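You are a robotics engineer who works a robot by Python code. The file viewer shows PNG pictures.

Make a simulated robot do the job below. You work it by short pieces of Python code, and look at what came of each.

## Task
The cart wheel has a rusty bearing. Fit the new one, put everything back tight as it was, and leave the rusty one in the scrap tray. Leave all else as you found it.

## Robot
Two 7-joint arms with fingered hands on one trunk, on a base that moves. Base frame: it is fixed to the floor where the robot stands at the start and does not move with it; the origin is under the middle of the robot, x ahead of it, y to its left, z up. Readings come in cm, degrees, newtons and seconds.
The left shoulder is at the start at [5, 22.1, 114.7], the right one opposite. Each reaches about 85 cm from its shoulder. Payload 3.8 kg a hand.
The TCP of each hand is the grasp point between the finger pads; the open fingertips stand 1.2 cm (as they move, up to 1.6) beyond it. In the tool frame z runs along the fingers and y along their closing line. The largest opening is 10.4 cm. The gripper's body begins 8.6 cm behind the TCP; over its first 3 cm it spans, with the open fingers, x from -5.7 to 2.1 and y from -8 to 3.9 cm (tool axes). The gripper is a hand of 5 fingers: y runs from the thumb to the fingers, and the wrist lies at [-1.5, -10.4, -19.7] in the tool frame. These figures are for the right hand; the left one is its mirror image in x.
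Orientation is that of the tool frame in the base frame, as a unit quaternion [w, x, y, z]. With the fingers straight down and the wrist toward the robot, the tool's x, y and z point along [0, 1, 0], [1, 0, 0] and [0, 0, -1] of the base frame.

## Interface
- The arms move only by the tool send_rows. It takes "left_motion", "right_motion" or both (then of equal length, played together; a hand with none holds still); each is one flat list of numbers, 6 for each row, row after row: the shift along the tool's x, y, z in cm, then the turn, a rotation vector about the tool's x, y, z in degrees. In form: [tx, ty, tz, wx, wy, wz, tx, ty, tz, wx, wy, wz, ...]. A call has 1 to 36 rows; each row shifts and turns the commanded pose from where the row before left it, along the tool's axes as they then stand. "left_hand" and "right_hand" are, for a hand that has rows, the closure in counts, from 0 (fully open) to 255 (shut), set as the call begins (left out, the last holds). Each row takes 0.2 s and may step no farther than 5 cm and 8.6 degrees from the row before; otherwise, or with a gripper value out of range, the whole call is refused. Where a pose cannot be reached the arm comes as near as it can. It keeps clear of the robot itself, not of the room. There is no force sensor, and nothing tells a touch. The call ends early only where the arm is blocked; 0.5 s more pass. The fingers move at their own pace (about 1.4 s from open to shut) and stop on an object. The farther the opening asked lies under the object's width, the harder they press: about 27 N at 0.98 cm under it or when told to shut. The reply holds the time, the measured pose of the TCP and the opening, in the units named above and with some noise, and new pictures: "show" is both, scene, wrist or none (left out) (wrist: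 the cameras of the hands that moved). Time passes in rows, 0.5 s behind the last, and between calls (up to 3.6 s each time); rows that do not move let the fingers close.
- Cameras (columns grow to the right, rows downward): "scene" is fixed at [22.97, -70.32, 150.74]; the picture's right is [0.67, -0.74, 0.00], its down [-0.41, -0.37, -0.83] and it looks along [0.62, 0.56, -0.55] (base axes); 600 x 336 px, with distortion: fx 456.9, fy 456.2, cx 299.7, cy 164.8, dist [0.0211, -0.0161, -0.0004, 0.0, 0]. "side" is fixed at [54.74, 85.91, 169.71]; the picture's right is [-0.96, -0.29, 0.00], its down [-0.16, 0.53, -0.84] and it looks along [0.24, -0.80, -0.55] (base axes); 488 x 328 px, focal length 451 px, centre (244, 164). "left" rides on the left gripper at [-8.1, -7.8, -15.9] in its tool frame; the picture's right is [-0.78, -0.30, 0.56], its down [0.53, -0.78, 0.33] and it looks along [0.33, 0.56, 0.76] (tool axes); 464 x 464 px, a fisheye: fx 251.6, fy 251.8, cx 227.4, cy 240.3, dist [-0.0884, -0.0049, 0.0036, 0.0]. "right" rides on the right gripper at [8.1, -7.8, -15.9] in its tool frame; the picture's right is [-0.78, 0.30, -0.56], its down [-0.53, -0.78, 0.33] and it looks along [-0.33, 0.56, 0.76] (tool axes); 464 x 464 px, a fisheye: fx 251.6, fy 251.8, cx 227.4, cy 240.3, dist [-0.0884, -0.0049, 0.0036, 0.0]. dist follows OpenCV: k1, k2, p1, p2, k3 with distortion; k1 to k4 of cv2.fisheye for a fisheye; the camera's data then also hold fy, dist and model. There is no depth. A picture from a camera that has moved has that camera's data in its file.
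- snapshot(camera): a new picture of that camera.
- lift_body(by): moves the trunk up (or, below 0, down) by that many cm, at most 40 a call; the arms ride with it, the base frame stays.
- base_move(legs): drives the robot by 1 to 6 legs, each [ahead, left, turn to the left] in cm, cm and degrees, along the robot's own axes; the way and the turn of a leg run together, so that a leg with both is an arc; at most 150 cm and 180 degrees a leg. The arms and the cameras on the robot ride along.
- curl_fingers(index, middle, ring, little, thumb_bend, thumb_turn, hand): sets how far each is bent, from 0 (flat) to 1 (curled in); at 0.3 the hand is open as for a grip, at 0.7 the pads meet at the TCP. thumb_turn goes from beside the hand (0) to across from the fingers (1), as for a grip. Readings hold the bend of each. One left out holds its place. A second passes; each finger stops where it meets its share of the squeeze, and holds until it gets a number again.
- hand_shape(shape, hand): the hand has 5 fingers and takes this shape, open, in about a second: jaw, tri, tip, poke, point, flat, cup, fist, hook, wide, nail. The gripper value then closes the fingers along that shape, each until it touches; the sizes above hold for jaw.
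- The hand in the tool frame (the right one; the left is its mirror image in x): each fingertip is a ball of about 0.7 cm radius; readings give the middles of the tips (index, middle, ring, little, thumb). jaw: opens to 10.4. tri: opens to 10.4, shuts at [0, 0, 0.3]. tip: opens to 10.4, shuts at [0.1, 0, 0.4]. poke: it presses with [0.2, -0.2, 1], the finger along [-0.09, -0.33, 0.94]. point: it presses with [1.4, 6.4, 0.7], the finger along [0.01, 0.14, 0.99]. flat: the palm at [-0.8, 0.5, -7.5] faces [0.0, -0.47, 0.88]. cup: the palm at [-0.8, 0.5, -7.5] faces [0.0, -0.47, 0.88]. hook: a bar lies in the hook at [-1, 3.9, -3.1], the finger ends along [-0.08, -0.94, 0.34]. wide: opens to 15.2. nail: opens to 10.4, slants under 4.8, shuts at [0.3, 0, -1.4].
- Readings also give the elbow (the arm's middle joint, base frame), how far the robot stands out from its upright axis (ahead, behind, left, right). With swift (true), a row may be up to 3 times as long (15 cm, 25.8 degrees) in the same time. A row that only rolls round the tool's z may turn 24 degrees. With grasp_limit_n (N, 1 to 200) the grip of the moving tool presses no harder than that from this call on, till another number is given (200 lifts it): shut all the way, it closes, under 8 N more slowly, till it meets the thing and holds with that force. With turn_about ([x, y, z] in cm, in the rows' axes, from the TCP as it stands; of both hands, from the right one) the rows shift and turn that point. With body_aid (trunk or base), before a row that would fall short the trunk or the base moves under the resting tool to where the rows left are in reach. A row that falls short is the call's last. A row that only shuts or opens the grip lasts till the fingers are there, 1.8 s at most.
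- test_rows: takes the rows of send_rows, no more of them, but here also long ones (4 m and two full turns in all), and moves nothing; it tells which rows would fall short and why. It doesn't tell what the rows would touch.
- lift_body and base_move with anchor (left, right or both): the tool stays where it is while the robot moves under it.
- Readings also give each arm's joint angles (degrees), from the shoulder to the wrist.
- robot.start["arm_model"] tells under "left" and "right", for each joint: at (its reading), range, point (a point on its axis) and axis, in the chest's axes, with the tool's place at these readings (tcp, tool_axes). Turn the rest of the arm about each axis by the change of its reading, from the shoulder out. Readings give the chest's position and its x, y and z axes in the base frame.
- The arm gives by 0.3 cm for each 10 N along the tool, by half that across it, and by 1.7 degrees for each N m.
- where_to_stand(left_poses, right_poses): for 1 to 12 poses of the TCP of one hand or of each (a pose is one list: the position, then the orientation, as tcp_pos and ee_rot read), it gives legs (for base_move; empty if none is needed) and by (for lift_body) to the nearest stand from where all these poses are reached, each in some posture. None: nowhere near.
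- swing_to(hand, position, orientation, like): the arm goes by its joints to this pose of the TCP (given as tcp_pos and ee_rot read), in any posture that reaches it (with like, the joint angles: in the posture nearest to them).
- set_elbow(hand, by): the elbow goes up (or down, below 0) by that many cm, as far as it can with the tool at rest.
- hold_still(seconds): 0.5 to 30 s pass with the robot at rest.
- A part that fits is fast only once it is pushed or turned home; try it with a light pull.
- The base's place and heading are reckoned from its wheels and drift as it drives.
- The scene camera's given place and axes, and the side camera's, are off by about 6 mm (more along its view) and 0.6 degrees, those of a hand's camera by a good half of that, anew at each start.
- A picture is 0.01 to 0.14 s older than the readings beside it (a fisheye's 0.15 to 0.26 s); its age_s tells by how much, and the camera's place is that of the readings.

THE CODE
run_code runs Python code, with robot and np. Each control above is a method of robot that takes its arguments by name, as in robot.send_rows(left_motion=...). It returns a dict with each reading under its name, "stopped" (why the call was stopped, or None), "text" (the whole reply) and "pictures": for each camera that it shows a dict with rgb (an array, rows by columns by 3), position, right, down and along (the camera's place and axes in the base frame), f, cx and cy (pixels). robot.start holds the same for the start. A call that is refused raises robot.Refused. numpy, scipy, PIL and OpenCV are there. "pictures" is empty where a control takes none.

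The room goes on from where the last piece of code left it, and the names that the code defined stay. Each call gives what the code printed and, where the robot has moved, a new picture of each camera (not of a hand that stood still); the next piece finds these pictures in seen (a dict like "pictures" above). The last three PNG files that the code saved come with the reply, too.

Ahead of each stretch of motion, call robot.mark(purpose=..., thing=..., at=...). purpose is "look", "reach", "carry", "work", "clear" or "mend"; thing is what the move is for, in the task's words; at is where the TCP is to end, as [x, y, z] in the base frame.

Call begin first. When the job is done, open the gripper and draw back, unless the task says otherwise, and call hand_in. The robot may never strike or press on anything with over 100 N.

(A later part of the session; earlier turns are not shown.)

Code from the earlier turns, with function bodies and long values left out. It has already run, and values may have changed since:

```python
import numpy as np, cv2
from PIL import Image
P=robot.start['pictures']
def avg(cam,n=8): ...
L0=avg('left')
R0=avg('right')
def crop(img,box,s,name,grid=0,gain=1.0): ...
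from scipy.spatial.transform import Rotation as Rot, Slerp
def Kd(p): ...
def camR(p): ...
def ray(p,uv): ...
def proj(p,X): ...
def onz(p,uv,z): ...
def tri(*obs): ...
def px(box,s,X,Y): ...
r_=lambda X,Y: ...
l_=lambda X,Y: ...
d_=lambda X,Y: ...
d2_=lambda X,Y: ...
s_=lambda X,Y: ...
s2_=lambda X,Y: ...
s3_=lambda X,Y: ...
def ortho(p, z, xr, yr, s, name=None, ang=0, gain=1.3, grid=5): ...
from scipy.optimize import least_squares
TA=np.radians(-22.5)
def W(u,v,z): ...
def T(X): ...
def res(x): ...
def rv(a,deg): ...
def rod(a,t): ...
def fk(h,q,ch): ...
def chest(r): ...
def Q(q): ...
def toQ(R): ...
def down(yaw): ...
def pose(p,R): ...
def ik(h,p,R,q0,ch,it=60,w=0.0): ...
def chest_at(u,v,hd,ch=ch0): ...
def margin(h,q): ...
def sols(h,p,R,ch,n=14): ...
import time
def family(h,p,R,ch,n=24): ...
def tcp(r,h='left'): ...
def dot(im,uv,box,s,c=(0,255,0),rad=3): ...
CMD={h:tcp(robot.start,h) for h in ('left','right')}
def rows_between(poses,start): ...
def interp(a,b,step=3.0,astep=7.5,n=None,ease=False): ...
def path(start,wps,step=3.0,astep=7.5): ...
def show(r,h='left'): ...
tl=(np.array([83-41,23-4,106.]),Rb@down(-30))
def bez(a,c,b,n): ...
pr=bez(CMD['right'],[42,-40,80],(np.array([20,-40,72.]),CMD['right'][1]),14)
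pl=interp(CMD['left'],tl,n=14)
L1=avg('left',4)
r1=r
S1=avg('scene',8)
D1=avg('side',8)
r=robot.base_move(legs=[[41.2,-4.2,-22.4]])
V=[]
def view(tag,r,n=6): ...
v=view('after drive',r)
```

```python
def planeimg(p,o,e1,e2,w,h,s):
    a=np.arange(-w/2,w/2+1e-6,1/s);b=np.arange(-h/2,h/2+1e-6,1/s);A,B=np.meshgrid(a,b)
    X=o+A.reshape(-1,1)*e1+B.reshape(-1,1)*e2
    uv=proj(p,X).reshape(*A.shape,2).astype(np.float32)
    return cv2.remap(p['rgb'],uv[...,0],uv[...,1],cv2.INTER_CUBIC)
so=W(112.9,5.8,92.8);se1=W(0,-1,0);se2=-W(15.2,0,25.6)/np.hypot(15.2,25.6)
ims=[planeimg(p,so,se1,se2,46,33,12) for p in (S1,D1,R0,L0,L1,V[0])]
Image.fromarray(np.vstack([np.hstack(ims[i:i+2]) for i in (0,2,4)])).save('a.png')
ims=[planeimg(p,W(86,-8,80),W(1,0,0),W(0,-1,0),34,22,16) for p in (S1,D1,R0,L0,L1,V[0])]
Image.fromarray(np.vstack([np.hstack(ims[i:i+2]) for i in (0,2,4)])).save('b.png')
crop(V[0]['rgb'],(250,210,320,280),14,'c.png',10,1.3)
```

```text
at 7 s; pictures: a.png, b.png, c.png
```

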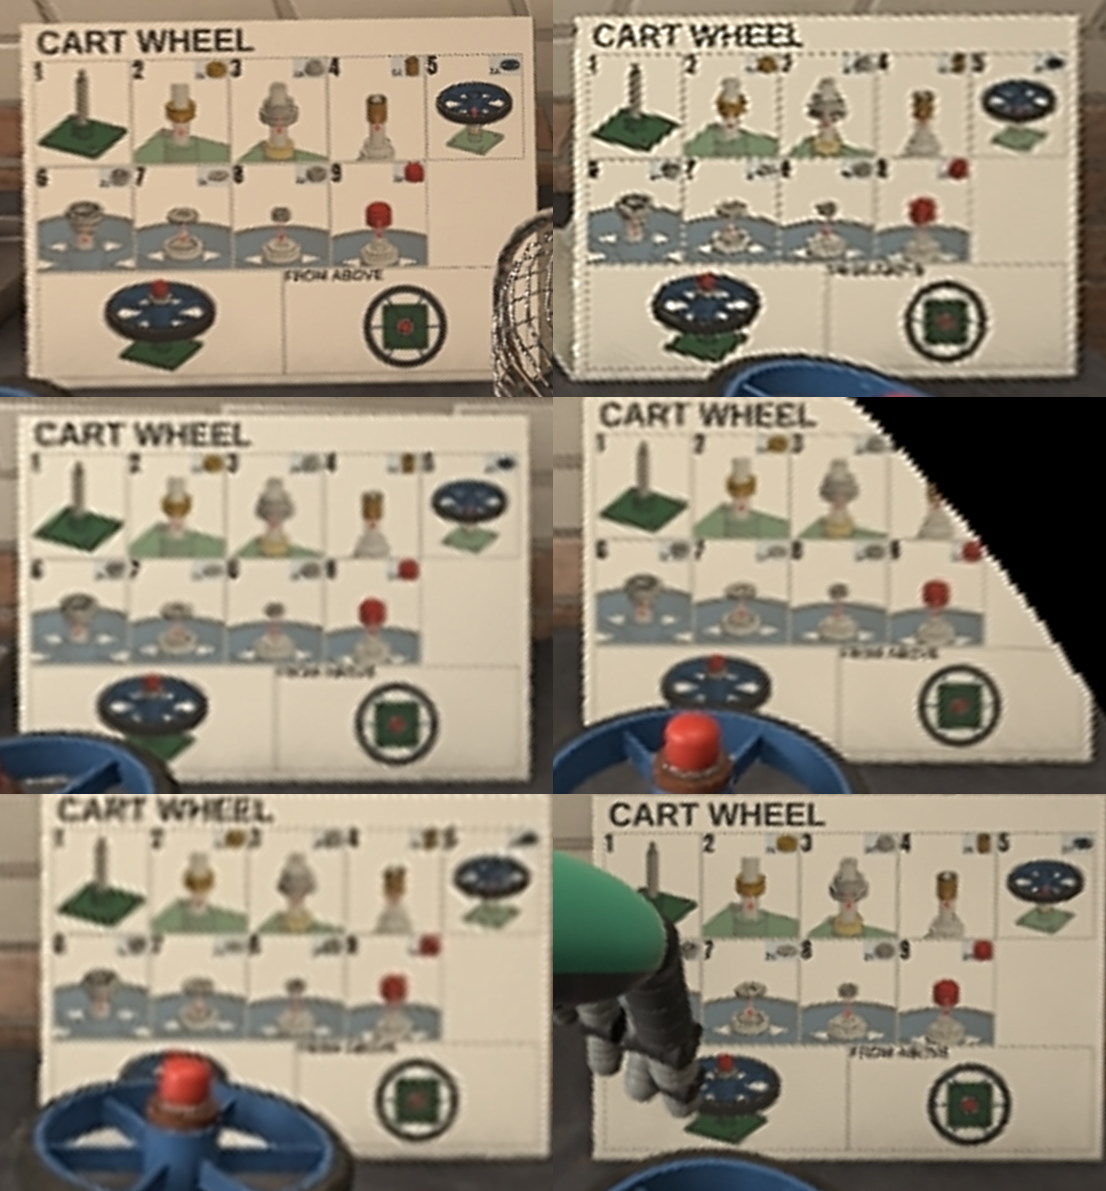

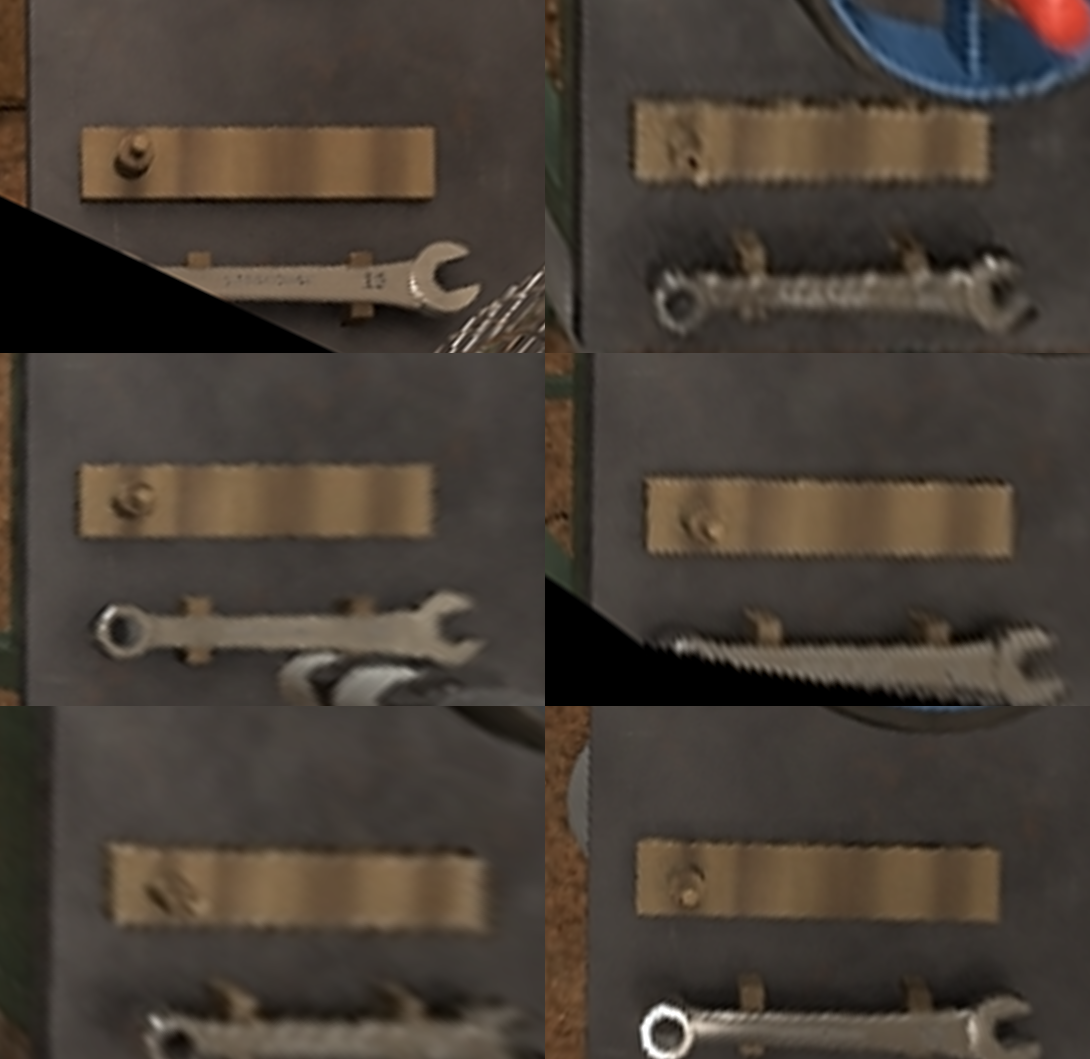

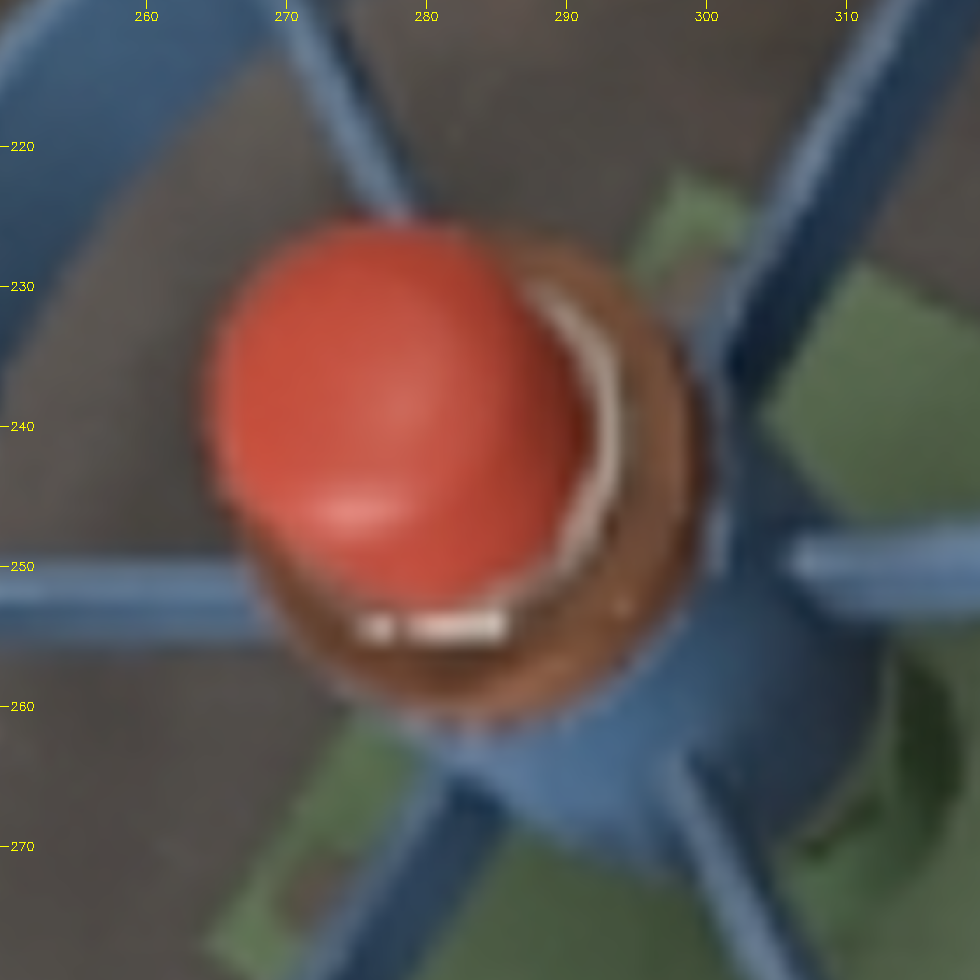

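```python
MNT0={}
def mount_nom(h):
    sx=-1 if h=='left' else 1
    ps=[(tcp(robot.start,h),P[h])]
    (p,R),c=ps[0]
    U,_,Vt=np.linalg.svd(R.T@camR(c).T); return R.T@(c['position']-p),U@Vt
for h in('left','right'): MNT0[h]=mount_nom(h);print(MNT0[h])
# each hand view: tool pose recovered from the camera data (more digits than the quaternion)
def toolpose(p,h):
    U,_,Vt=np.linalg.svd(camR(p).T);Rc=U@Vt;R=Rc@MNT0[h][1].T;return p['position']-R@MNT0[h][0],R
for p,k,pre in [(S1,'scene',1),(D1,'side',1),(R0,'right',1),(L0,'left',1),(L1,'left',1),(V[0],'left',0)]: p['kind']=k;p['pre']=pre
CAL={k:np.zeros(6) for k in('scene','side','left','right','drift')}
def cal(p,C=None,dn=None):
    C=C or CAL;k=p['kind'];x=C[k];q=dict(p)
    dn=p.get('dn',np.zeros(6)) if dn is None else dn
    if k in MNT0:
        if 'tp' not in p:p['tp']=toolpose(p,k)
        t,R=p['tp'];t=t+dn[:3];R=R@Rot.from_rotvec(np.radians(dn[3:])).as_matrix()
        pos=t+R@(MNT0[k][0]+x[:3]);Rc=R@MNT0[k][1]@Rot.from_rotvec(np.radians(x[3:])).as_matrix();q['tool']=(t,R)
    else:
        U,_,Vt=np.linalg.svd(camR(p).T);pos=p['position']+x[:3];Rc=U@Vt@Rot.from_rotvec(np.radians(x[3:])).as_matrix()
    if p['pre']:
        d=C['drift'];Rd=Rot.from_rotvec(np.radians(d[3:])).as_matrix();c0=W(41,4,0);pos=c0+Rd@(pos-c0)+d[:3];Rc=Rd@Rc
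    q['position']=pos;q['right'],q['down'],q['along']=Rc.T;return q
def gray(im): return im.astype(np.float32)
LM=[]
for X,Y in [(70,42),(150,40),(225,38),(82,130),(180,125),(278,120),(375,115),(473,105),(215,70),(310,68),(410,66),(85,225),(182,228),(280,228),(378,222),(408,175),(310,178),(160,305),(405,327),(330,275)]:
    LM.append(dict(X=so+(X/12-23)*se1+(Y/12-16.5)*se2,e=(se1,se2),w=4.5 if Y<290 else 7.5,ref=S1,sig=0.15,grp='sheet'))
for X,Y in [(82,129),(82,198),(435,127),(435,198)]:
    LM.append(dict(X=W(86+X/16-17,-8-(Y/16-11),80),e=(W(1,0,0),W(0,-1,0)),w=3,ref=S1,sig=0.35,grp='strip'))
for l in LM: l['uvref']=proj(l['ref'],l['X'])[0]
def match(l,p,m=0.8,s=10,thr=0.8,off=0):
    c=cal(p);cr=cal(l['ref']);n=np.cross(*l['e']);v=ray(cr,l['uvref']);X0=cr['position']+v*((l['X']-cr['position'])@n)/(v@n)
    uv0=proj(c,l['X'])[0];H,Wd=p['rgb'].shape[:2]
    if not(4<uv0[0]<Wd-4 and 4<uv0[1]<H-4) or (l['X']-c['position'])@c['along']<0:return None
    t=cv2.GaussianBlur(gray(planeimg(cr,X0,*l['e'],l['w'],l['w'],s)),(0,0),1.5).mean(2)
    g=cv2.GaussianBlur(gray(planeimg(c,l['X']+off,*l['e'],l['w']+2*m,l['w']+2*m,s)),(0,0),1.5).mean(2)
    M=cv2.matchTemplate(g,t,cv2.TM_CCOEFF_NORMED);_,mx,_,(i,j)=cv2.minMaxLoc(M)
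    if mx<thr or i in(0,M.shape[1]-1) or j in(0,M.shape[0]-1):return None
    A=M[j-1:j+2,i-1:i+2];gr=np.array([A[1,2]-A[1,0],A[2,1]-A[0,1]])/2;hxy=(A[2,2]+A[0,0]-A[0,2]-A[2,0])/4
    Hs=np.array([[A[1,2]+A[1,0]-2*A[1,1],hxy],[hxy,A[2,1]+A[0,1]-2*A[1,1]]]);d=np.clip(-np.linalg.solve(Hs,gr),-1,1)
    return proj(c,l['X']+off+((i+d[0])/s-m)*l['e'][0]+((j+d[1])/s-m)*l['e'][1])[0]
PRE=[S1,D1,R0,L0,L1]
def observe(p,m,thr=0.85):
    p['obs']={}
    for i,l in enumerate(LM):
        o=l['uvref'] if l['ref'] is p else match(l,p,m,thr=thr)
        if o is not None:p['obs'][i]=o
SG={'scene':[.6]*3+[.6]*3,'side':[.6]*3+[.6]*3,'left':[.3]*3+[.5]*3,'right':[.3]*3+[.5]*3,'drift':[.6,.6,.05,.05,.05,.5]}
SN=np.array([.04]*3+[.1]*3)
from scipy.sparse import lil_matrix
def bundle(views,verbose=True):
    ks=list(CAL);hv=[p for p in views if p['kind'] in MNT0];X0=np.array([l['X'] for l in LM])
    x0=np.r_[np.concatenate([CAL[k] for k in ks]),np.concatenate([p.get('dn',np.zeros(6)) for p in hv]),X0.ravel()]
    nv=30+6*len(hv);idx={id(p):30+6*i for i,p in enumerate(hv)}
    def f(x,sp=None):
        C={k:x[6*i:6*i+6] for i,k in enumerate(ks)};X=x[nv:].reshape(-1,3)
        o=[x[:30]/np.concatenate([SG[k] for k in ks]),x[30:nv]/np.tile(SN,len(hv)),(X-X0).ravel()/20];n=len(x)
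        if sp is not None: sp+=[(i,i) for i in range(len(x))]
        for p in views:
            ids=list(p['obs'])
            if not ids:continue
            j=idx.get(id(p));c=cal(p,C,x[j:j+6] if j else None)
            e=(proj(c,X[ids])-np.array([p['obs'][i] for i in ids]));p['err']=e
            z=e/np.array([LM[i]['sig'] for i in ids])[:,None];z=np.sign(z)*np.sqrt(2*4*np.log1p(z*z/8)) if robust[0] else z
            o.append(z.ravel())
            if sp is not None:
                k0=6*ks.index(p['kind'])
                for a,i in enumerate(ids):
                    cols=list(range(k0,k0+6))+(list(range(24,30)) if p['pre'] else [])+(list(range(j,j+6)) if j else [])+[nv+3*i,nv+3*i+1,nv+3*i+2]
                    sp+=[(n+2*a+b,cc) for b in(0,1) for cc in cols]
                n+=2*len(ids)
        return np.concatenate(o)
    from scipy.optimize._numdiff import approx_derivative,group_columns
    robust=[False];sp=[];r0=f(x0,sp);S=lil_matrix((len(r0),len(x0)));S[tuple(np.array(sp).T)]=1;S=S.tocsr();g=group_columns(S);x=x0.copy()
    for it in range(9):
        robust[0]=it>=2
        J=approx_derivative(f,x,method='2-point',abs_step=1e-5,sparsity=(S,g)).toarray();x=x-np.linalg.solve(J.T@J,J.T@f(x))
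    f(x);cov=np.sqrt(np.diag(np.linalg.inv(J.T@J)))
    for i,k in enumerate(ks):
        CAL[k]=x[6*i:6*i+6]
        if verbose:print(k,CAL[k].round(2),'+-',cov[6*i:6*i+6].round(2))
    for p in hv:p['dn']=x[idx[id(p)]:idx[id(p)]+6]
    for l,X in zip(LM,x[nv:].reshape(-1,3)):l['X']=X
    if verbose:
        for p in views:
            if p['obs']:print(' ',p['kind'],p.get('tag',''),len(p['obs']),'med %.2f max %.2f'%(np.median(np.linalg.norm(p['err'],axis=1)),np.abs(p['err']).max()),p.get('dn',np.zeros(0)).round(2))
for p in PRE+V:observe(p,3.0,0.88)
bundle(PRE+V)
for p in PRE+V:observe(p,0.7)
bundle(PRE+V)
print(np.array([T(l['X']) for l in LM]).round(2))
```

```text
(array([ -8.07229125,  -7.92770875, -15.75982703]), array([[-0.77637214,  0.53359409,  0.33544544],
       [-0.29533897, -0.77816675,  0.55428458],
       [ 0.55679547,  0.331261  ,  0.76173812]]))
(array([  8.02      ,  -7.95409839, -15.57756139]), array([[-0.77640136, -0.53464808, -0.33369501],
       [ 0.29499443, -0.77618108,  0.5572443 ],
       [-0.55693735,  0.33420706,  0.76034625]]))
scene [ 0.11  0.31 -0.05  0.52  0.13  0.22] +- [0.32 0.37 0.33 0.17 0.21 0.2 ]
side [-0.04 -0.23  0.24  0.16  0.2  -0.05] +- [0.44 0.39 0.4  0.16 0.19 0.19]
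left [-0.04 -0.33  0.23 -0.6  -0.02 -0.33] +- [0.18 0.18 0.24 0.15 0.17 0.18]
right [-0.06  0.06 -0.18  0.15  0.54 -0.03] +- [0.22 0.2  0.25 0.23 0.23 0.2 ]
drift [ 0.1  -0.13  0.   -0.    0.   -0.28] +- [0.24 0.25 0.05 0.05 0.05 0.17]
  scene  24 med 0.04 max 9.84 []
  side  23 med 0.04 max 4.66 []
  right  24 med 0.05 max 6.01 [ 0.   -0.    0.   -0.01 -0.01  0.  ]
  left  21 med 0.05 max 10.66 [-0.   -0.01 -0.01  0.01  0.01  0.1 ]
  left  18 med 0.04 max 5.33 [ 0.    0.01  0.   -0.01 -0.02 -0.11]
  left after drive 21 med 0.04 max 9.29 [-0.    0.   -0.    0.    0.01 -0.01]
scene [ 0.09  0.37 -0.07  0.51  0.18  0.19] +- [0.32 0.37 0.33 0.17 0.21 0.2 ]
side [-0.08 -0.27  0.21  0.17  0.19 -0.07] +- [0.44 0.38 0.4  0.16 0.19 0.19]
left [-0.07 -0.33  0.22 -0.61 -0.   -0.34] +- [0.18 0.18 0.24 0.15 0.17 0.18]
right [-0.07  0.06 -0.19  0.13  0.56 -0.06] +- [0.22 0.2  0.25 0.23 0.23 0.2 ]
drift [ 0.08 -0.08  0.   -0.    0.   -0.3 ] +- [0.24 0.25 0.05 0.05 0.05 0.17]
  scene  24 med 0.03 max 0.14 []
  side  22 med 0.04 max 0.22 []
  right  23 med 0.04 max 0.21 [ 0.   -0.    0.   -0.01 -0.01  0.  ]
  left  19 med 0.04 max 0.26 [-0.   -0.01 -0.01  0.01  0.02  0.1 ]
  left  20 med 0.04 max 0.31 [-0.    0.01  0.   -0.03 -0.02 -0.11]
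  left after drive 20 med 0.03 max 0.33 [-0.    0.   -0.    0.01  0.01 -0.01]
[[119.32  22.05 105.31]
 [119.38  15.5  105.36]
 [119.44   9.35 105.44]
 [115.68  21.21  99.04]
 [115.85  13.16  99.27]
 [116.04   5.12  99.53]
 [116.22  -2.85  99.78]
 [116.6  -10.92 100.39]
 [118.11  10.21 103.16]
 [118.21   2.45 103.2 ]
 [117.75  -6.14 103.58]
 [111.74  21.1   92.25]
 [111.57  13.15  91.92]
 [111.55   5.11  91.81]
 [111.77  -2.95  92.11]
 [113.72  -5.47  95.45]
 [113.63   2.6   95.33]
 [108.4   15.07  86.44]
 [107.41  -5.02  84.56]
 [109.6    1.08  88.37]
 [ 74.47  -4.59  80.64]
 [ 74.3   -9.07  80.87]
 [ 96.4   -4.72  80.81]
 [ 96.32  -9.21  80.83]]
at 7 s; pictures: none, as the robot has not moved
```

```python
for p,rr in [(L0,robot.start),(L1,r1),(V[0],V[0]['r'])]:
    t,R=tcp(rr);print((R.T@(p['position']-t)).round(2),np.degrees(Rot.from_matrix(MNT0['left'][1].T@R.T@camR(p).T).as_rotvec()).round(2),'fk-read',(fk('left',rr['left_joint angles'],chest(rr))[0]-t).round(2))
t,R=tcp(r,'right');print((R.T@(seen['right']['position']-t)).round(2))
print(seen['left']['position'],V[0]['position'])
```

```text
[ -8.07  -7.93 -15.76] [-0.  0.  0.] fk-read [ 0.05  0.07 -0.  ]
[ -8.15  -7.89 -15.86] [ 0.19 -0.03  0.02] fk-read [0.11 0.1  0.14]
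[ -8.08  -7.74 -15.97] [ 0.2   0.01 -0.04] fk-read [0.11 0.13 0.2 ]
[  8.09  -8.03 -15.83]
[ 74.08  -9.23 121.87] [ 74.08  -9.23 121.87]
at 7 s; pictures: none, as the robot has not moved
```

```python
def ortho_R(M): U,_,Vt=np.linalg.svd(M);return U@Vt
MNT0['left']=(np.array([-8.1,-7.8,-15.9]),MNT0['left'][1]@Rot.from_rotvec(np.radians([0.13,0,0])).as_matrix());MNT0['right']=(np.array([8.1,-7.8,-15.9]),MNT0['right'][1])
def settp(p,rr):
    a=toolpose(p,p['kind']);b=tcp(rr,p['kind']);p['tp']=((a[0]+b[0])/2,ortho_R(a[1]+b[1]))
settp(L0,robot.start);settp(R0,robot.start);settp(L1,r1);settp(V[0],V[0]['r'])
SN=np.array([.07]*3+[.1]*3)
for l in LM:l['sig']=0.08 if l['grp']=='sheet' else 0.2
bundle(PRE+V)
from scipy.ndimage import map_coordinates
def circ(c,rad,n=72,t0=0,t1=360):
    t=np.radians(np.linspace(t0,t1,n,endpoint=(t1-t0)<360))+TA;return np.array(c)+rad*np.c_[np.cos(t),np.sin(t),0*t]
def samp(ch,uv): return map_coordinates(ch,[uv[...,1],uv[...,0]],order=3,mode='nearest')
def ridge(p,cen,rad,ch,span=3,mode='max',n=90,t0=0,t1=360):
    c=cal(p);a=proj(c,circ(cen,rad,n,t0,t1));b=proj(c,circ(cen+[0,0,0],rad*1.01,n,t0,t1));tg=np.gradient(a,axis=0);nn=np.c_[tg[:,1],-tg[:,0]];nn/=np.linalg.norm(nn,axis=1)[:,None];nn*=np.sign(((b-a)*nn).sum(1))[:,None]
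    s=np.arange(-span,span+.01,.1);pr=samp(ch,a[:,None]+s[None,:,None]*nn[:,None])
    if mode=='fall':pr=-np.gradient(pr,axis=1)
    if mode=='rise':pr=np.gradient(pr,axis=1)
    k=pr.argmax(1);ok=(k>0)&(k<len(s)-1);return (a+s[k,None]*nn)[ok],pr.max(1)[ok]
def cdist(c,cen,rad,pts):
    C=proj(c,circ(cen,rad,720));k=np.linalg.norm(pts[:,None]-C[None],axis=2).argmin(1);tg=C[(k+1)%720]-C[k-1];tg/=np.linalg.norm(tg,axis=1)[:,None];d=pts-C[k];return d[:,0]*tg[:,1]-d[:,1]*tg[:,0]
x=np.array([87.6,17.8,89.,8.8])
print(T(tri((cal(S1),s2_(468,298)[1]),(cal(D1),d2_(960,178)[1]),(cal(R0),r_(343,201)[1]),(cal(L0),l_(518,173)[1]),(cal(V[0]),(275,237.5)))[0]))
ims=[]
for p in (S1,D1,R0,L0,V[0]):
    ims.append(ortho(cal(p),89,(74,102),(4,32),14,ang=-22.5,grid=2))
Image.fromarray(np.vstack([np.hstack(ims[:3]),np.hstack(ims[3:]+[ims[0]*0])])).save('a.png')
```

```text
scene [ 0.1   0.38 -0.12  0.57  0.24  0.24] +- [0.3  0.34 0.29 0.16 0.18 0.17]
side [ 0.09 -0.37  0.36  0.12  0.21  0.  ] +- [0.38 0.35 0.35 0.14 0.17 0.17]
left [-0.05 -0.27  0.18 -0.59 -0.02 -0.26] +- [0.17 0.17 0.22 0.14 0.16 0.17]
right [-0.12  0.09 -0.13  0.08  0.51  0.02] +- [0.21 0.2  0.23 0.21 0.2  0.19]
drift [ 0.02 -0.02 -0.01  0.    0.01 -0.31] +- [0.23 0.23 0.05 0.05 0.05 0.14]
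  scene  24 med 0.03 max 0.13 []
  side  22 med 0.04 max 0.21 []
  right  23 med 0.04 max 0.22 [ 0.   -0.01  0.01 -0.01 -0.01  0.01]
  left  19 med 0.04 max 0.25 [ 0.01 -0.01 -0.06  0.04  0.03  0.09]
  left  20 med 0.04 max 0.30 [-0.01  0.02  0.03 -0.04 -0.02 -0.1 ]
  left after drive 20 med 0.03 max 0.34 [-0.    0.    0.03  0.   -0.   -0.01]
[87.49088177 17.2439267  95.61      ]
at 7 s; pictures: a.png
```

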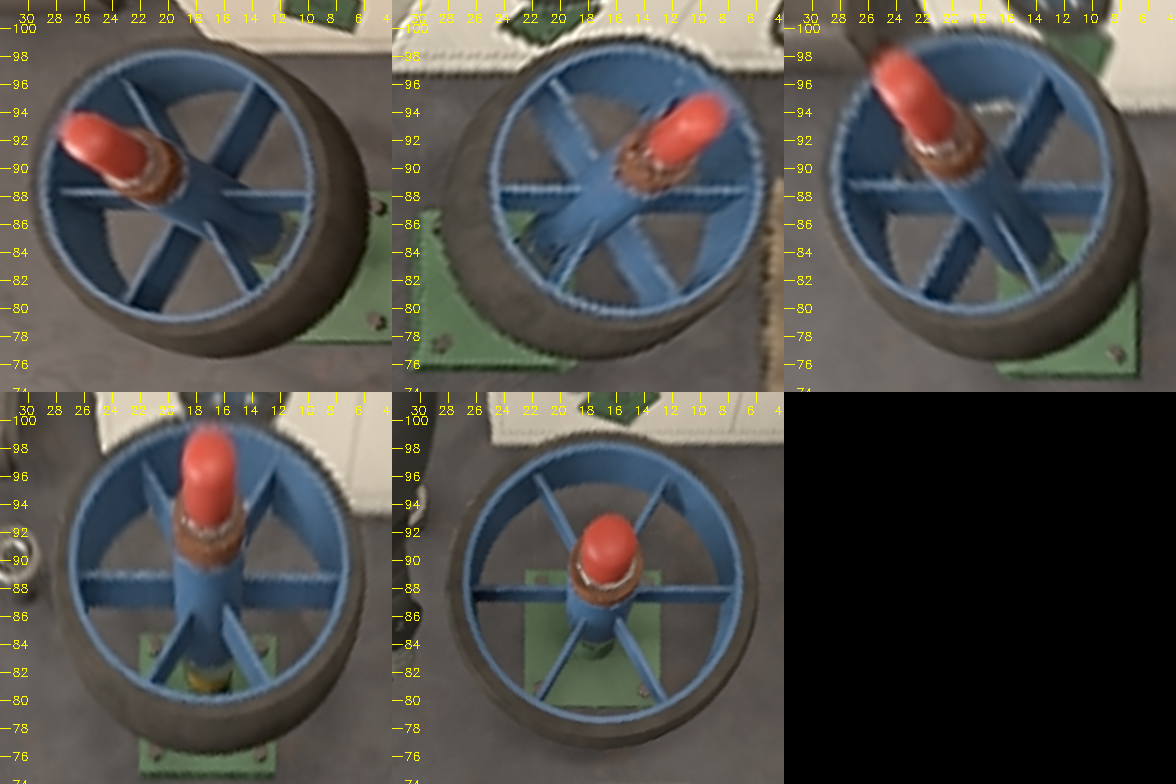

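```python
def fitcirc(x,views,chf,span=3,mode='max',its=3,rng_=None,verbose=True):
    x=np.array(x,float)
    for it in range(its):
        D=[(cal(p),ridge(p,W(*x[:3]),x[3],chf(p),span if it==0 else min(span,1.5),mode)[0]) for p in views]
        f=lambda y:np.concatenate([cdist(c,W(*y[:3]),y[3],q) for c,q in D])
        s=least_squares(f,x,loss='cauchy',f_scale=0.25,diff_step=1e-5);x=s.x
    if verbose:print(x.round(2),[round(float(np.median(np.abs(cdist(c,W(*x[:3]),x[3],q)))),2) for c,q in D])
    return x
blue=lambda p:p['rgb'][...,2].astype(float)
rim=fitcirc([87.5,17.2,90.6,9.3],[S1,D1,R0,L0,V[0]],blue)
AX=rim[:2].copy()
def overlay(p,curves,cen,half,s,gain=1.3):
    c=cal(p);u=proj(c,cen)[0];box=(int(u[0]-half),int(u[1]-half),int(u[0]-half)+2*half,int(u[1]-half)+2*half)
    im=crop(p['rgb'],box,s,None,0,gain);cols=[(0,255,0),(0,255,255),(255,255,0),(255,0,255),(255,255,255),(0,128,255)]
    for i,C in enumerate(curves):dot(im,proj(c,C),box,s,cols[i%6],1)
    return im
cv=[circ(W(*AX,z),rr) for z,rr in [(91.9,2.25),(92.6,2.25),(93.1,1.8),(95.2,1.55)]]+[[W(*AX,z) for z in np.arange(90,97.1,1)]]
ims=[overlay(p,cv,W(*AX,93.5),h,480/(2*h)) for p,h in [(S1,20),(D1,16),(R0,16),(L0,16),(V[0],24)]]
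Image.fromarray(np.vstack([np.hstack(ims[:3]),np.hstack(ims[3:]+[ims[0]*0])])).save('a.png')
```

```text
[87.5  17.16 90.81  9.21] [0.2, 0.1, 0.1, 0.1, 0.11]
at 7 s; pictures: a.png
```

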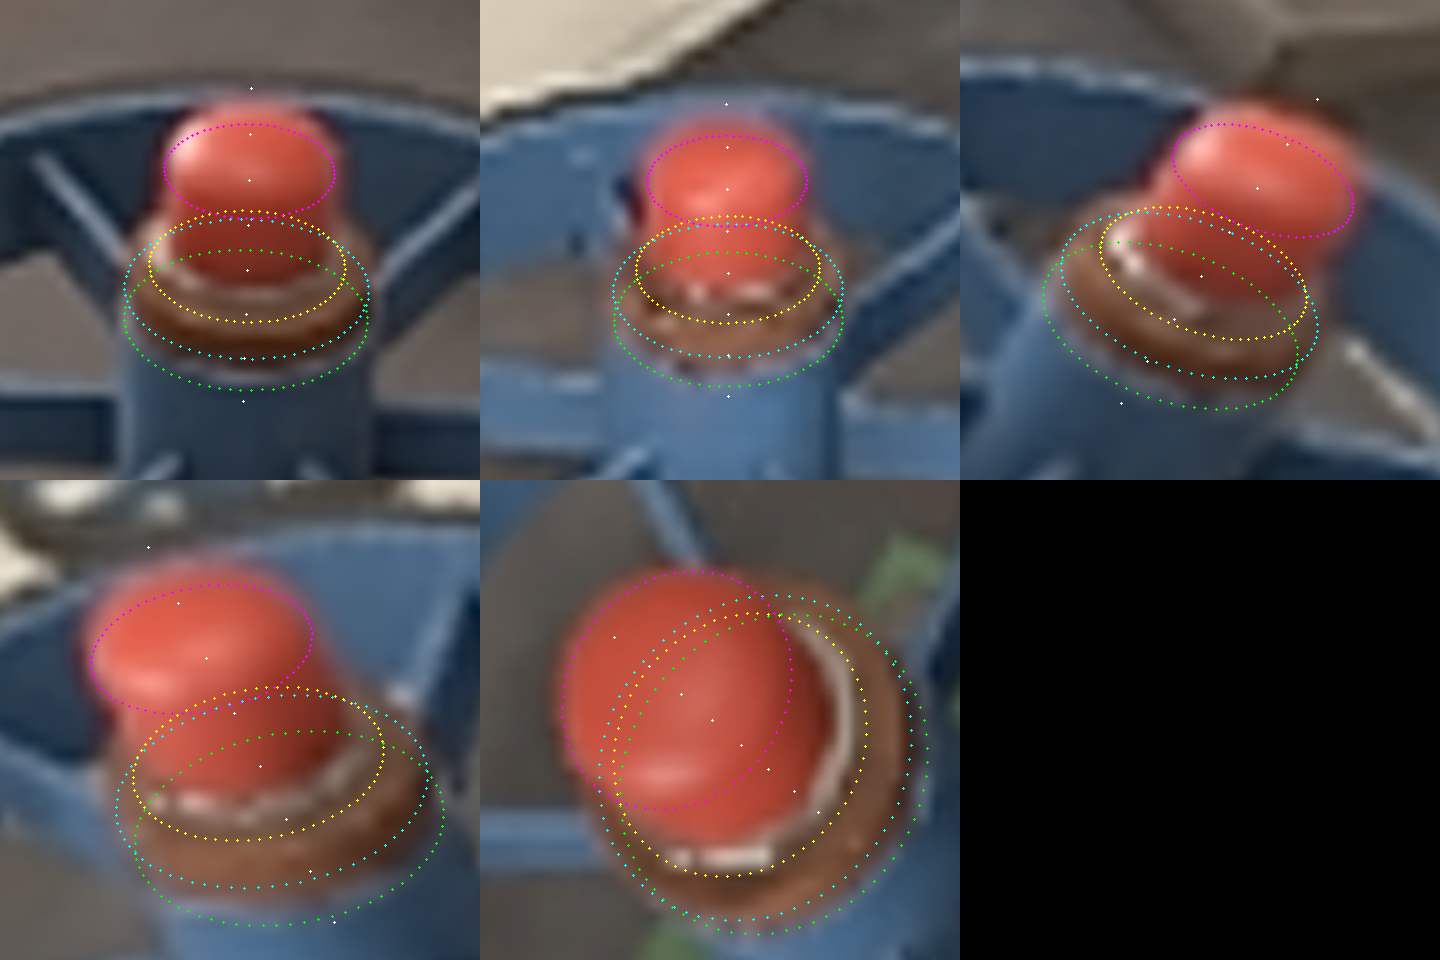

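```python
cmd=cal(V[0])['tool']
LOG=[]
def go(poses,hand=None,limit=None,test=False,extra=0,**kw):
    global cmd
    rows=rows_between(poses,cmd)+[0.]*6*extra
    if test:
        t=robot.test_rows(left_motion=rows)['text'];print(len(rows)//6,'rows:',t.split('\n')[0]);return
    if hand is not None:kw['left_hand']=int(hand)
    if limit is not None:kw['grasp_limit_n']=limit
    r=robot.send_rows(left_motion=rows,**kw)
    if poses:cmd=poses[-1]
    LOG.append((cmd,r));show(r);t,R=tcp(r)
    print('   read-cmd',T(t-cmd[0]).round(2),np.degrees(Rot.from_matrix(cmd[1].T@R).as_rotvec()).round(2),'tips',r['left_fingertips'])
    if r['stopped']:print(r['text'])
    return r
def PT(u,v,z,yaw): return (W(u,v,z),down(yaw))
def mark(purpose,thing,p): robot.mark(purpose=purpose,thing=thing,at=[round(float(a),1) for a in p])
def view(tag,r,n=6,solve=True,verbose=False):
    p=avg('left',n);p['tag']=tag;p['r']={k:v for k,v in r.items() if k not in('pictures','text')};p['kind']='left';p['pre']=0;p['cmd']=cmd;settp(p,r);V.append(p)
    observe(p,1.0)
    if solve:
        bundle(PRE+V,verbose);observe(p,0.5);bundle(PRE+V,False)
    t,R=cal(p)['tool'];print('view',len(V)-1,tag,'n',len(p['obs']),'tool',T(t).round(2),'tool-cmd',T(t-cmd[0]).round(2),np.degrees(Rot.from_matrix(cmd[1].T@R).as_rotvec()).round(2),'mount',CAL['left'].round(2));return p
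mark('reach','red cap',W(*AX,95.2))
r=robot.hand_shape(shape='tri',hand='left');print(r['left_fingertips'],r['left_bend'])
ps=path(cmd,[PT(*AX,98.5,-60)],2.5,6)
go(ps,test=True)
r=go(ps,hand=115)
v=view('above cap',r,verbose=True)
rim=fitcirc(rim,[S1,D1,R0,L0]+V,blue);AX=rim[:2].copy()
```

```text
[[-0.81, 5.91, 0.28], [0.78, 5.94, 0.47], [2.49, -0.81, -5.01], [3.6, -0.88, -5.49], [-0.02, -5.85, 0.19]] [0.31, 0.3, 0.92, 0.92, 0.3, 0.97]
6 rows: every row is in reach
t 10.0 stopped None | tcp(uvz) [87.45 17.15 98.34] yaw -60.2 z [-0.002  0.004 -1.   ] | w 5.61 | q [52.7, 45.4, -29.2, 116.1, 77.2, -87.0, -10.5] elbow [ 63.  46. 101.]
   read-cmd [-0.04 -0.   -0.16] [0.23 0.01 0.16] tips [[-0.91, 3.52, 0.41], [0.93, 3.48, 0.4], [2.46, -0.63, -5.49], [3.62, -0.82, -6.24], [0.03, -3.63, 0.32]]
scene [ 0.12  0.5  -0.11  0.55  0.23  0.23] +- [0.28 0.31 0.27 0.12 0.18 0.15]
side [ 0.11 -0.23  0.29  0.14  0.23 -0.02] +- [0.37 0.34 0.32 0.11 0.17 0.15]
left [ 0.06 -0.3   0.17 -0.61  0.01 -0.28] +- [0.13 0.14 0.22 0.13 0.12 0.16]
right [-0.01  0.08 -0.13  0.08  0.52 -0.01] +- [0.19 0.18 0.23 0.2  0.18 0.18]
drift [ 0.09  0.19 -0.02 -0.    0.01 -0.54] +- [0.21 0.21 0.05 0.05 0.05 0.13]
  scene  24 med 0.04 max 0.17 []
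  side  22 med 0.04 max 0.33 []
  right  23 med 0.05 max 0.23 [ 0.   -0.    0.01 -0.01 -0.01  0.01]
  left  19 med 0.04 max 0.26 [ 0.02 -0.02 -0.07  0.05  0.05  0.09]
  left  20 med 0.04 max 0.37 [-0.03  0.02  0.03 -0.05 -0.01 -0.08]
  left after drive 20 med 0.03 max 0.19 [-0.03  0.03  0.   -0.02  0.03  0.16]
  left above cap 15 med 0.05 max 0.34 [ 0.03 -0.03  0.04  0.03 -0.07 -0.18]
view 1 above cap n 15 tool [87.42 17.19 98.38] tool-cmd [-0.07  0.04 -0.12] [ 0.23 -0.    0.  ] mount [ 0.06 -0.29  0.17 -0.61  0.01 -0.28]
[87.5  17.3  90.77  9.2 ] [0.19, 0.1, 0.1, 0.1, 0.3, 0.39]
at 10 s; pictures: scene, left, side
```

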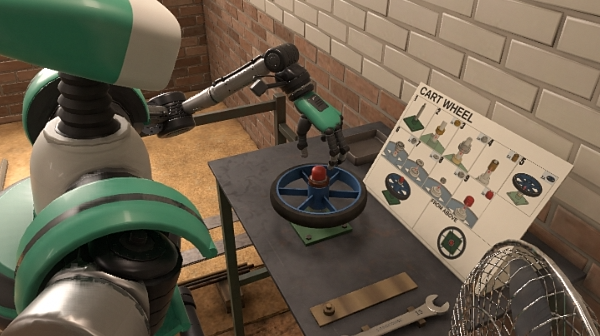

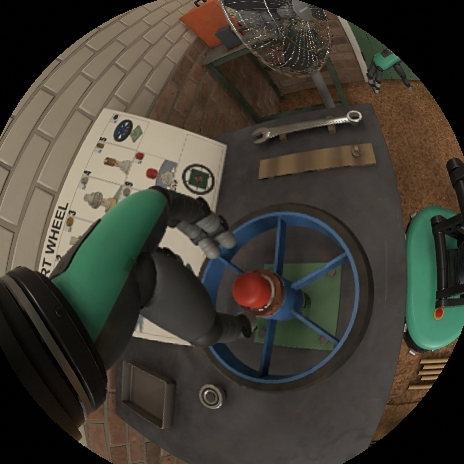

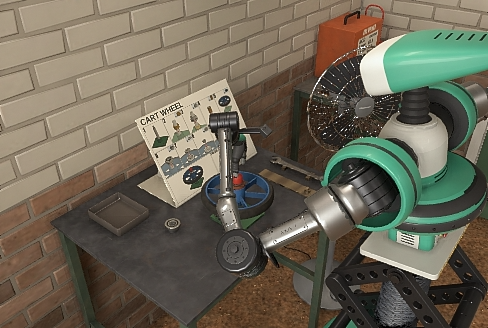

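```python
# find wall plane u
best=[]
for uw in np.arange(128,145,1.0):
    a=planeimg(cal(S1),W(uw,20,115),se1,W(0,0,-1),40,20,4).astype(float).mean(2);b=planeimg(cal(D1),W(uw,20,115),se1,W(0,0,-1),40,20,4).astype(float).mean(2)
    best.append((round(np.corrcoef(a.ravel(),b.ravel())[0,1],2),uw))
print(sorted(best)[-3:]);UW=max(best)[1]
def addlm(X,e,w,ref,sig,grp,s=10,minstd=3):
    c=cal(ref);uv=proj(c,X)[0];H,Wd=ref['rgb'].shape[:2]
    if not(12<uv[0]<Wd-12 and 12<uv[1]<H-12):return
    LM.append(dict(X=np.array(X),e=e,w=w,ref=ref,sig=sig,grp=grp,uvref=uv,s=s))
n0=len(LM)
for vv in (-20,0,20,40,60):
    for zz in (118,132): addlm(W(UW,vv,zz),(se1,W(0,0,-1)),14,V[0],0.15,'wall',3)
for uu,vv in [(75,10),(80,30),(70,-5),(90,20),(68,25),(60,42),(45,45),(95,-5),(70,-30),(55,-35),(85,-5),(100,35)]:
    addlm(W(uu,vv,0),(W(1,0,0),W(0,-1,0)),14,L1,0.2,'floor',3)
ims=[ortho(cal(p),80.4,(68,132),(-22,58),7,ang=-22.5,gain=1.0) for p in (S1,D1,V[0],V[1])]
ims=[np.clip((i.astype(float)-40)*4,0,255).astype(np.uint8) for i in ims]
Image.fromarray(np.vstack([np.hstack(ims[:2]),np.hstack(ims[2:])])).save('a.png')
ims=[ortho(cal(p),81.2,(79,96),(9,26),25,ang=-22.5,grid=2) for p in (S1,L0,V[0],V[1])]
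Image.fromarray(np.vstack([np.hstack(ims[:2]),np.hstack(ims[2:])])).save('b.png')
```

```text
[(np.float64(0.22), np.float64(130.0)), (np.float64(0.23), np.float64(131.0)), (np.float64(0.37), np.float64(132.0))]
at 10 s; pictures: a.png, b.png
```

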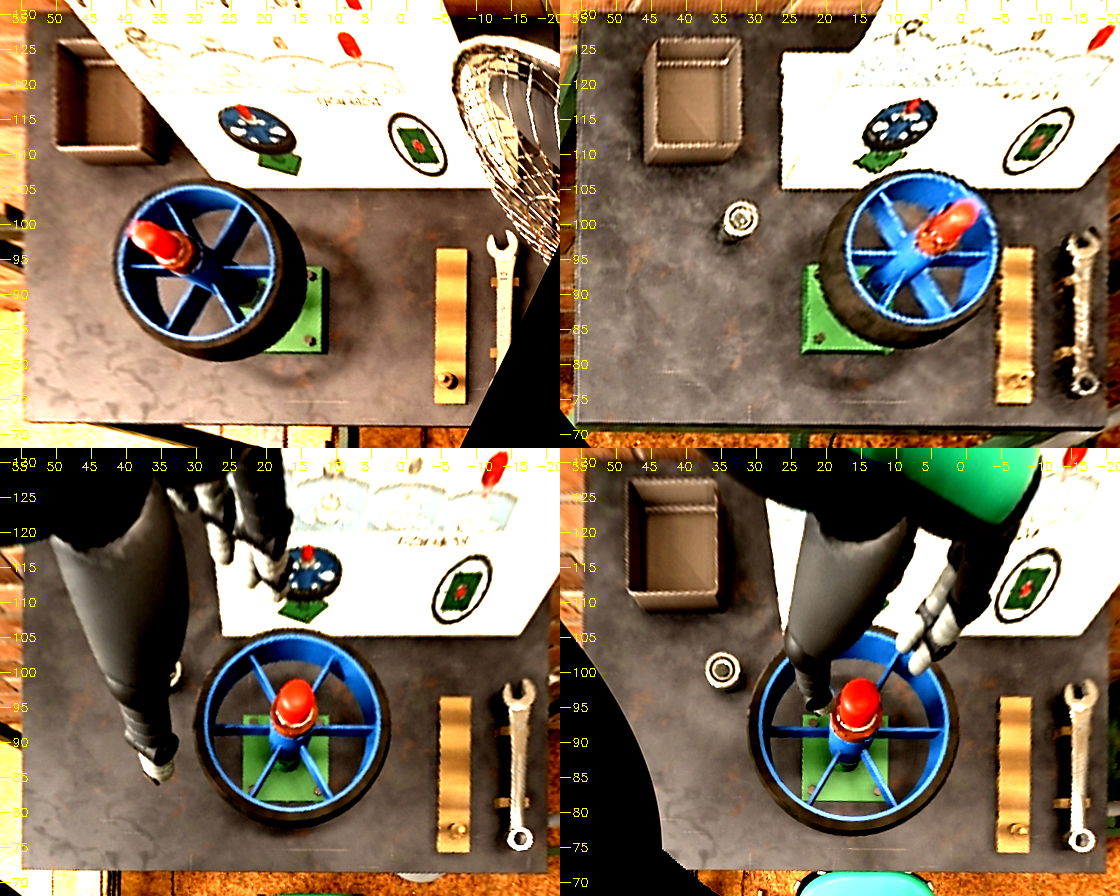

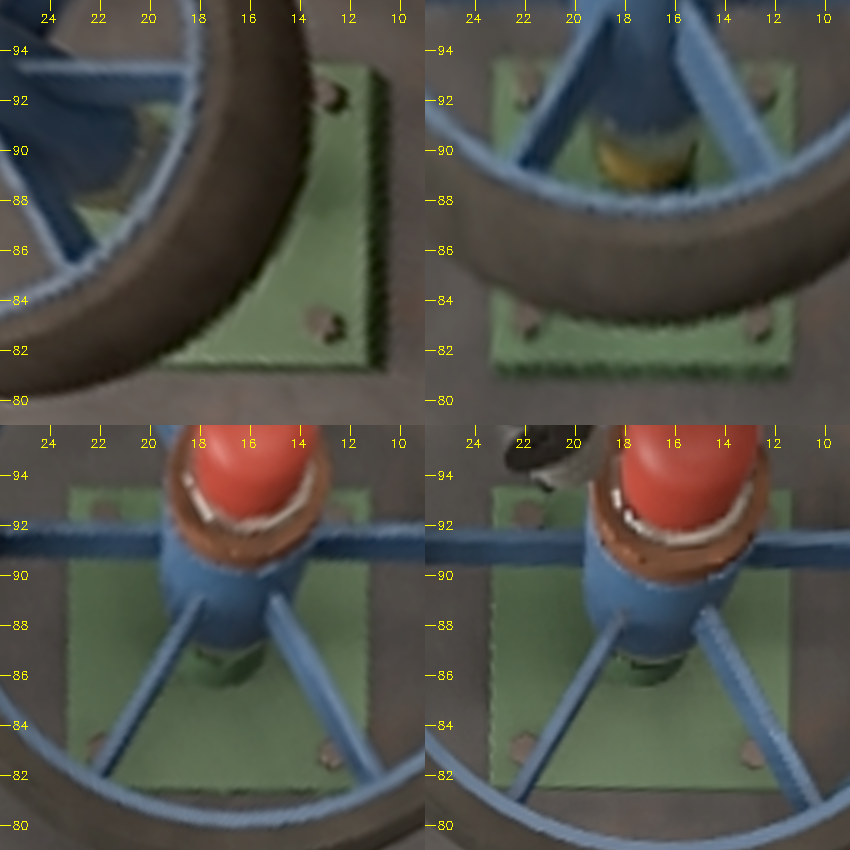

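```python
eh=(W(1,0,0),W(0,-1,0))
for uu,vv in [(81.5,23.35),(81.5,11.4),(93.45,11.4),(93.45,23.3)]: addlm(W(uu,vv,81.2),eh,1.6,V[1],0.25,'plate',20)
addlm(W(99.4,33.9,82.4),eh,5.0,V[1],0.2,'newbearing',10)
for uu,vv in [(71.5,55.2),(71.5,-20)]: addlm(W(uu,vv,80.4),eh,5,V[0],0.4,'table',10)
def observe(p,m,thr=0.85):
    p['obs']={}
    for i,l in enumerate(LM):
        if l.get('dead') and p['kind']=='left' and any(p is q for q in V[l['dead']:]):continue
        s=l.get('s',10);mm=m*(3 if s==3 else 1);mm=round(mm*s)/s
        o=l['uvref'] if l['ref'] is p else match(l,p,mm,s,thr if l['grp']!='floor' else 0.7)
        if o is not None:p['obs'][i]=o
    if not p.get('norim'):
        q,a=ridge(p,W(*rim[:3]),rim[3],blue(p),1.5 if m<0.9 else 3,n=60);col=p['rgb'][np.clip(q[:,1].round().astype(int),0,p['rgb'].shape[0]-1),np.clip(q[:,0].round().astype(int),0,p['rgb'].shape[1]-1)].astype(float)
        p['rim']=q[(col[:,2]>col[:,0]*1.15)&(col[:,2]>90)]
    else:p['rim']=np.zeros((0,2))
    if len(p['rim']):
        K,d=Kd(p);q=p['rim'].reshape(-1,1,2);n=cv2.fisheye.undistortPoints(q,K,d) if p.get('model')=='fisheye' else cv2.undistortPoints(q,K,d);p['rimn']=np.c_[n[:,0],np.ones(len(q))]
from scipy.optimize._numdiff import approx_derivative,group_columns
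def bundle(views,verbose=True,its=6):
    global rim
    ks=list(CAL);hv=[p for p in views if p['kind'] in MNT0];X0=np.array([l['X'] for l in LM])
    x0=np.r_[np.concatenate([CAL[k] for k in ks]),np.concatenate([p.get('dn',np.zeros(6)) for p in hv]),X0.ravel(),rim]
    nv=30+6*len(hv);idx={id(p):30+6*i for i,p in enumerate(hv)};N=len(x0)
    rob=lambda z:np.sign(z)*np.sqrt(2*3*np.log1p(z*z/6))
    def f(x,sp=None):
        C={k:x[6*i:6*i+6] for i,k in enumerate(ks)};X=x[nv:-4].reshape(-1,3);rm=x[-4:]
        o=[x[:30]/np.concatenate([SG[k] for k in ks]),x[30:nv]/np.tile(SN,len(hv)),(x[nv:]-x0[nv:])/3];n=len(x)
        if sp is not None: sp+=[(i,i) for i in range(len(x))]
        for p in views:
            ids=list(p['obs']);j=idx.get(id(p));c=cal(p,C,x[j:j+6] if j else None);k0=6*ks.index(p['kind'])
            base=list(range(k0,k0+6))+(list(range(24,30)) if p['pre'] else [])+(list(range(j,j+6)) if j else [])
            if ids:
                e=(proj(c,X[ids])-np.array([p['obs'][i] for i in ids]));p['err']=e
                o.append(rob(e/np.array([LM[i]['sig'] for i in ids])[:,None]).ravel())
                if sp is not None:
                    for a,i in enumerate(ids): sp+=[(n+2*a+b,cc) for b in(0,1) for cc in base+[nv+3*i,nv+3*i+1,nv+3*i+2]]
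                n+=2*len(ids)
            if len(p['rim'])>5:
                d=p['rimn']@camR(c);t=(rm[2]-c['position'][2])/d[:,2];Xp=c['position']+d*t[:,None]
                e=(np.linalg.norm(Xp[:,:2]-W(*rm[:3])[:2],axis=1)-rm[3])*p['f']/np.linalg.norm(Xp-c['position'],axis=1);p['rerr']=e
                o.append(rob(e/0.3))
                if sp is not None: sp+=[(n+a,cc) for a in range(len(e)) for cc in base+list(range(N-4,N))]
                n+=len(e)
        return np.concatenate(o)
    sp=[];r0=f(x0,sp);S=lil_matrix((len(r0),N));S[tuple(np.array(sp).T)]=1;S=S.tocsr();g=group_columns(S);x=x0.copy()
    for it in range(its):
        r0=f(x);J=approx_derivative(f,x,method='2-point',abs_step=1e-5,sparsity=(S,g),f0=r0);Hh=(J.T@J).toarray();dx=np.linalg.solve(Hh,J.T@r0)
        for a in(1,.5,.25,.1):
            if (f(x-a*dx)**2).sum()<(r0**2).sum():x=x-a*dx;break
    f(x);cov=np.sqrt(np.diag(np.linalg.inv(Hh)))
    for i,k in enumerate(ks):
        CAL[k]=x[6*i:6*i+6]
        if verbose:print(k,CAL[k].round(2),'+-',cov[6*i:6*i+6].round(2))
    for p in hv:p['dn']=x[idx[id(p)]:idx[id(p)]+6]
    for l,X in zip(LM,x[nv:-4].reshape(-1,3)):l['X']=X
    rim=x[-4:]
    if verbose:
        print('rim',rim.round(2),cov[-4:].round(2))
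        for p in views:
            if p['obs']:print(' ',p['kind'],p.get('tag',''),len(p['obs']),'med %.2f max %.2f'%(np.median(np.linalg.norm(p['err'],axis=1)),np.abs(p['err']).max()),'rim %d %.2f'%(len(p['rim']),np.median(np.abs(p.get('rerr',0)))),p.get('dn',np.zeros(0)).round(2))
t0=time.time()
for p in PRE+V:observe(p,1.0)
bundle(PRE+V,False,10)
for p in PRE+V:observe(p,0.5)
bundle(PRE+V,True,10);print(time.time()-t0)
for i,l in enumerate(LM):
    if l['grp']!='sheet':print(l['grp'],T(l['X']).round(2),[k for k,p in enumerate(PRE+V) if i in p['obs']])
AX=rim[:2].copy()
t,R=cal(V[1])['tool'];print(T(t))
```

```text
scene [ 0.11  0.51 -0.17  0.57  0.3   0.11] +- [0.25 0.26 0.21 0.07 0.14 0.1 ]
side [-0.01 -0.32 -0.02  0.27  0.15  0.07] +- [0.26 0.25 0.26 0.07 0.14 0.1 ]
left [ 0.11 -0.16  0.16 -0.51  0.06 -0.27] +- [0.12 0.12 0.18 0.1  0.08 0.13]
right [-0.11  0.16 -0.18  0.09  0.54 -0.03] +- [0.17 0.17 0.18 0.14 0.12 0.15]
drift [ 0.01  0.1  -0.02 -0.02  0.02 -0.53] +- [0.18 0.19 0.04 0.04 0.04 0.1 ]
rim [87.58 17.19 90.81  9.21] [0.12 0.12 0.2  0.03]
  scene  25 med 0.05 max 0.76 rim 57 0.10 []
  side  28 med 0.05 max 0.36 rim 58 0.11 []
  right  40 med 0.07 max 0.32 rim 55 0.18 [ 0.01 -0.01  0.01 -0.01 -0.01  0.01]
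  left  32 med 0.06 max 0.26 rim 56 0.13 [ 0.03 -0.03 -0.02  0.14  0.02  0.12]
  left  36 med 0.05 max 0.34 rim 33 0.15 [-0.04  0.04 -0.03 -0.08 -0.   -0.1 ]
  left after drive 33 med 0.05 max 0.46 rim 60 0.11 [ 0.01  0.05 -0.01 -0.05 -0.04  0.26]
  left above cap 22 med 0.05 max 0.29 rim 45 0.21 [-0.01 -0.05  0.05 -0.01  0.02 -0.29]
5.6110217571258545
strip [74.47 -4.49 80.71] [0, 1, 2, 3, 4, 5, 6]
strip [74.31 -8.95 80.87] [0, 1, 2, 3, 5, 6]
strip [96.41 -4.73 80.9 ] [0, 2, 3, 4, 5, 6]
strip [96.32 -9.2  80.9 ] [0, 1, 2, 3, 4, 5, 6]
wall [131.43 -19.73 118.16] [1, 2, 5, 6]
wall [1.3161e+02 5.0000e-02 1.1810e+02] [1, 2, 4, 5]
wall [ 1.3197e+02 -6.0000e-02  1.3203e+02] [5]
wall [131.86  19.96 117.96] [0, 1, 2, 4, 5]
wall [132.35  19.89 132.03] [5]
wall [132.16  39.81 117.94] [1, 2, 4, 5]
floor [74.91  9.85  0.66] [2, 3, 4]
floor [80.   29.78  0.54] [2, 3, 4]
floor [69.9  -5.03  0.84] [2, 3, 4]
floor [89.84 19.78  0.66] [2, 3, 4]
floor [68.11 24.81  0.26] [2, 3, 4, 5]
floor [60.16 41.77  0.25] [2, 3, 4, 5]
floor [44.68 44.4   2.7 ] [2, 3, 4, 5, 6]
floor [94.65 -5.04  0.92] [2, 3, 4]
floor [ 69.66 -29.59   1.44] [2, 3, 4]
floor [ 54.98 -34.76   0.89] [2, 4]
floor [84.82 -5.04  0.82] [2, 3, 4]
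floor [100.    34.7    0.25] [2, 3, 4]
plate [81.59 23.18 81.2 ] [6]
plate [81.59 11.23 81.26] [6]
plate [94.71 10.63 79.03] [5, 6]
plate [93.51 23.12 81.26] [1, 3, 5, 6]
newbearing [99.3  33.62 82.67] [3, 6]
table [ 71.54 -20.08  80.48] [5]
[87.39927233 17.16548801 98.3986139 ]
at 10 s; pictures: none, as the robot has not moved
```

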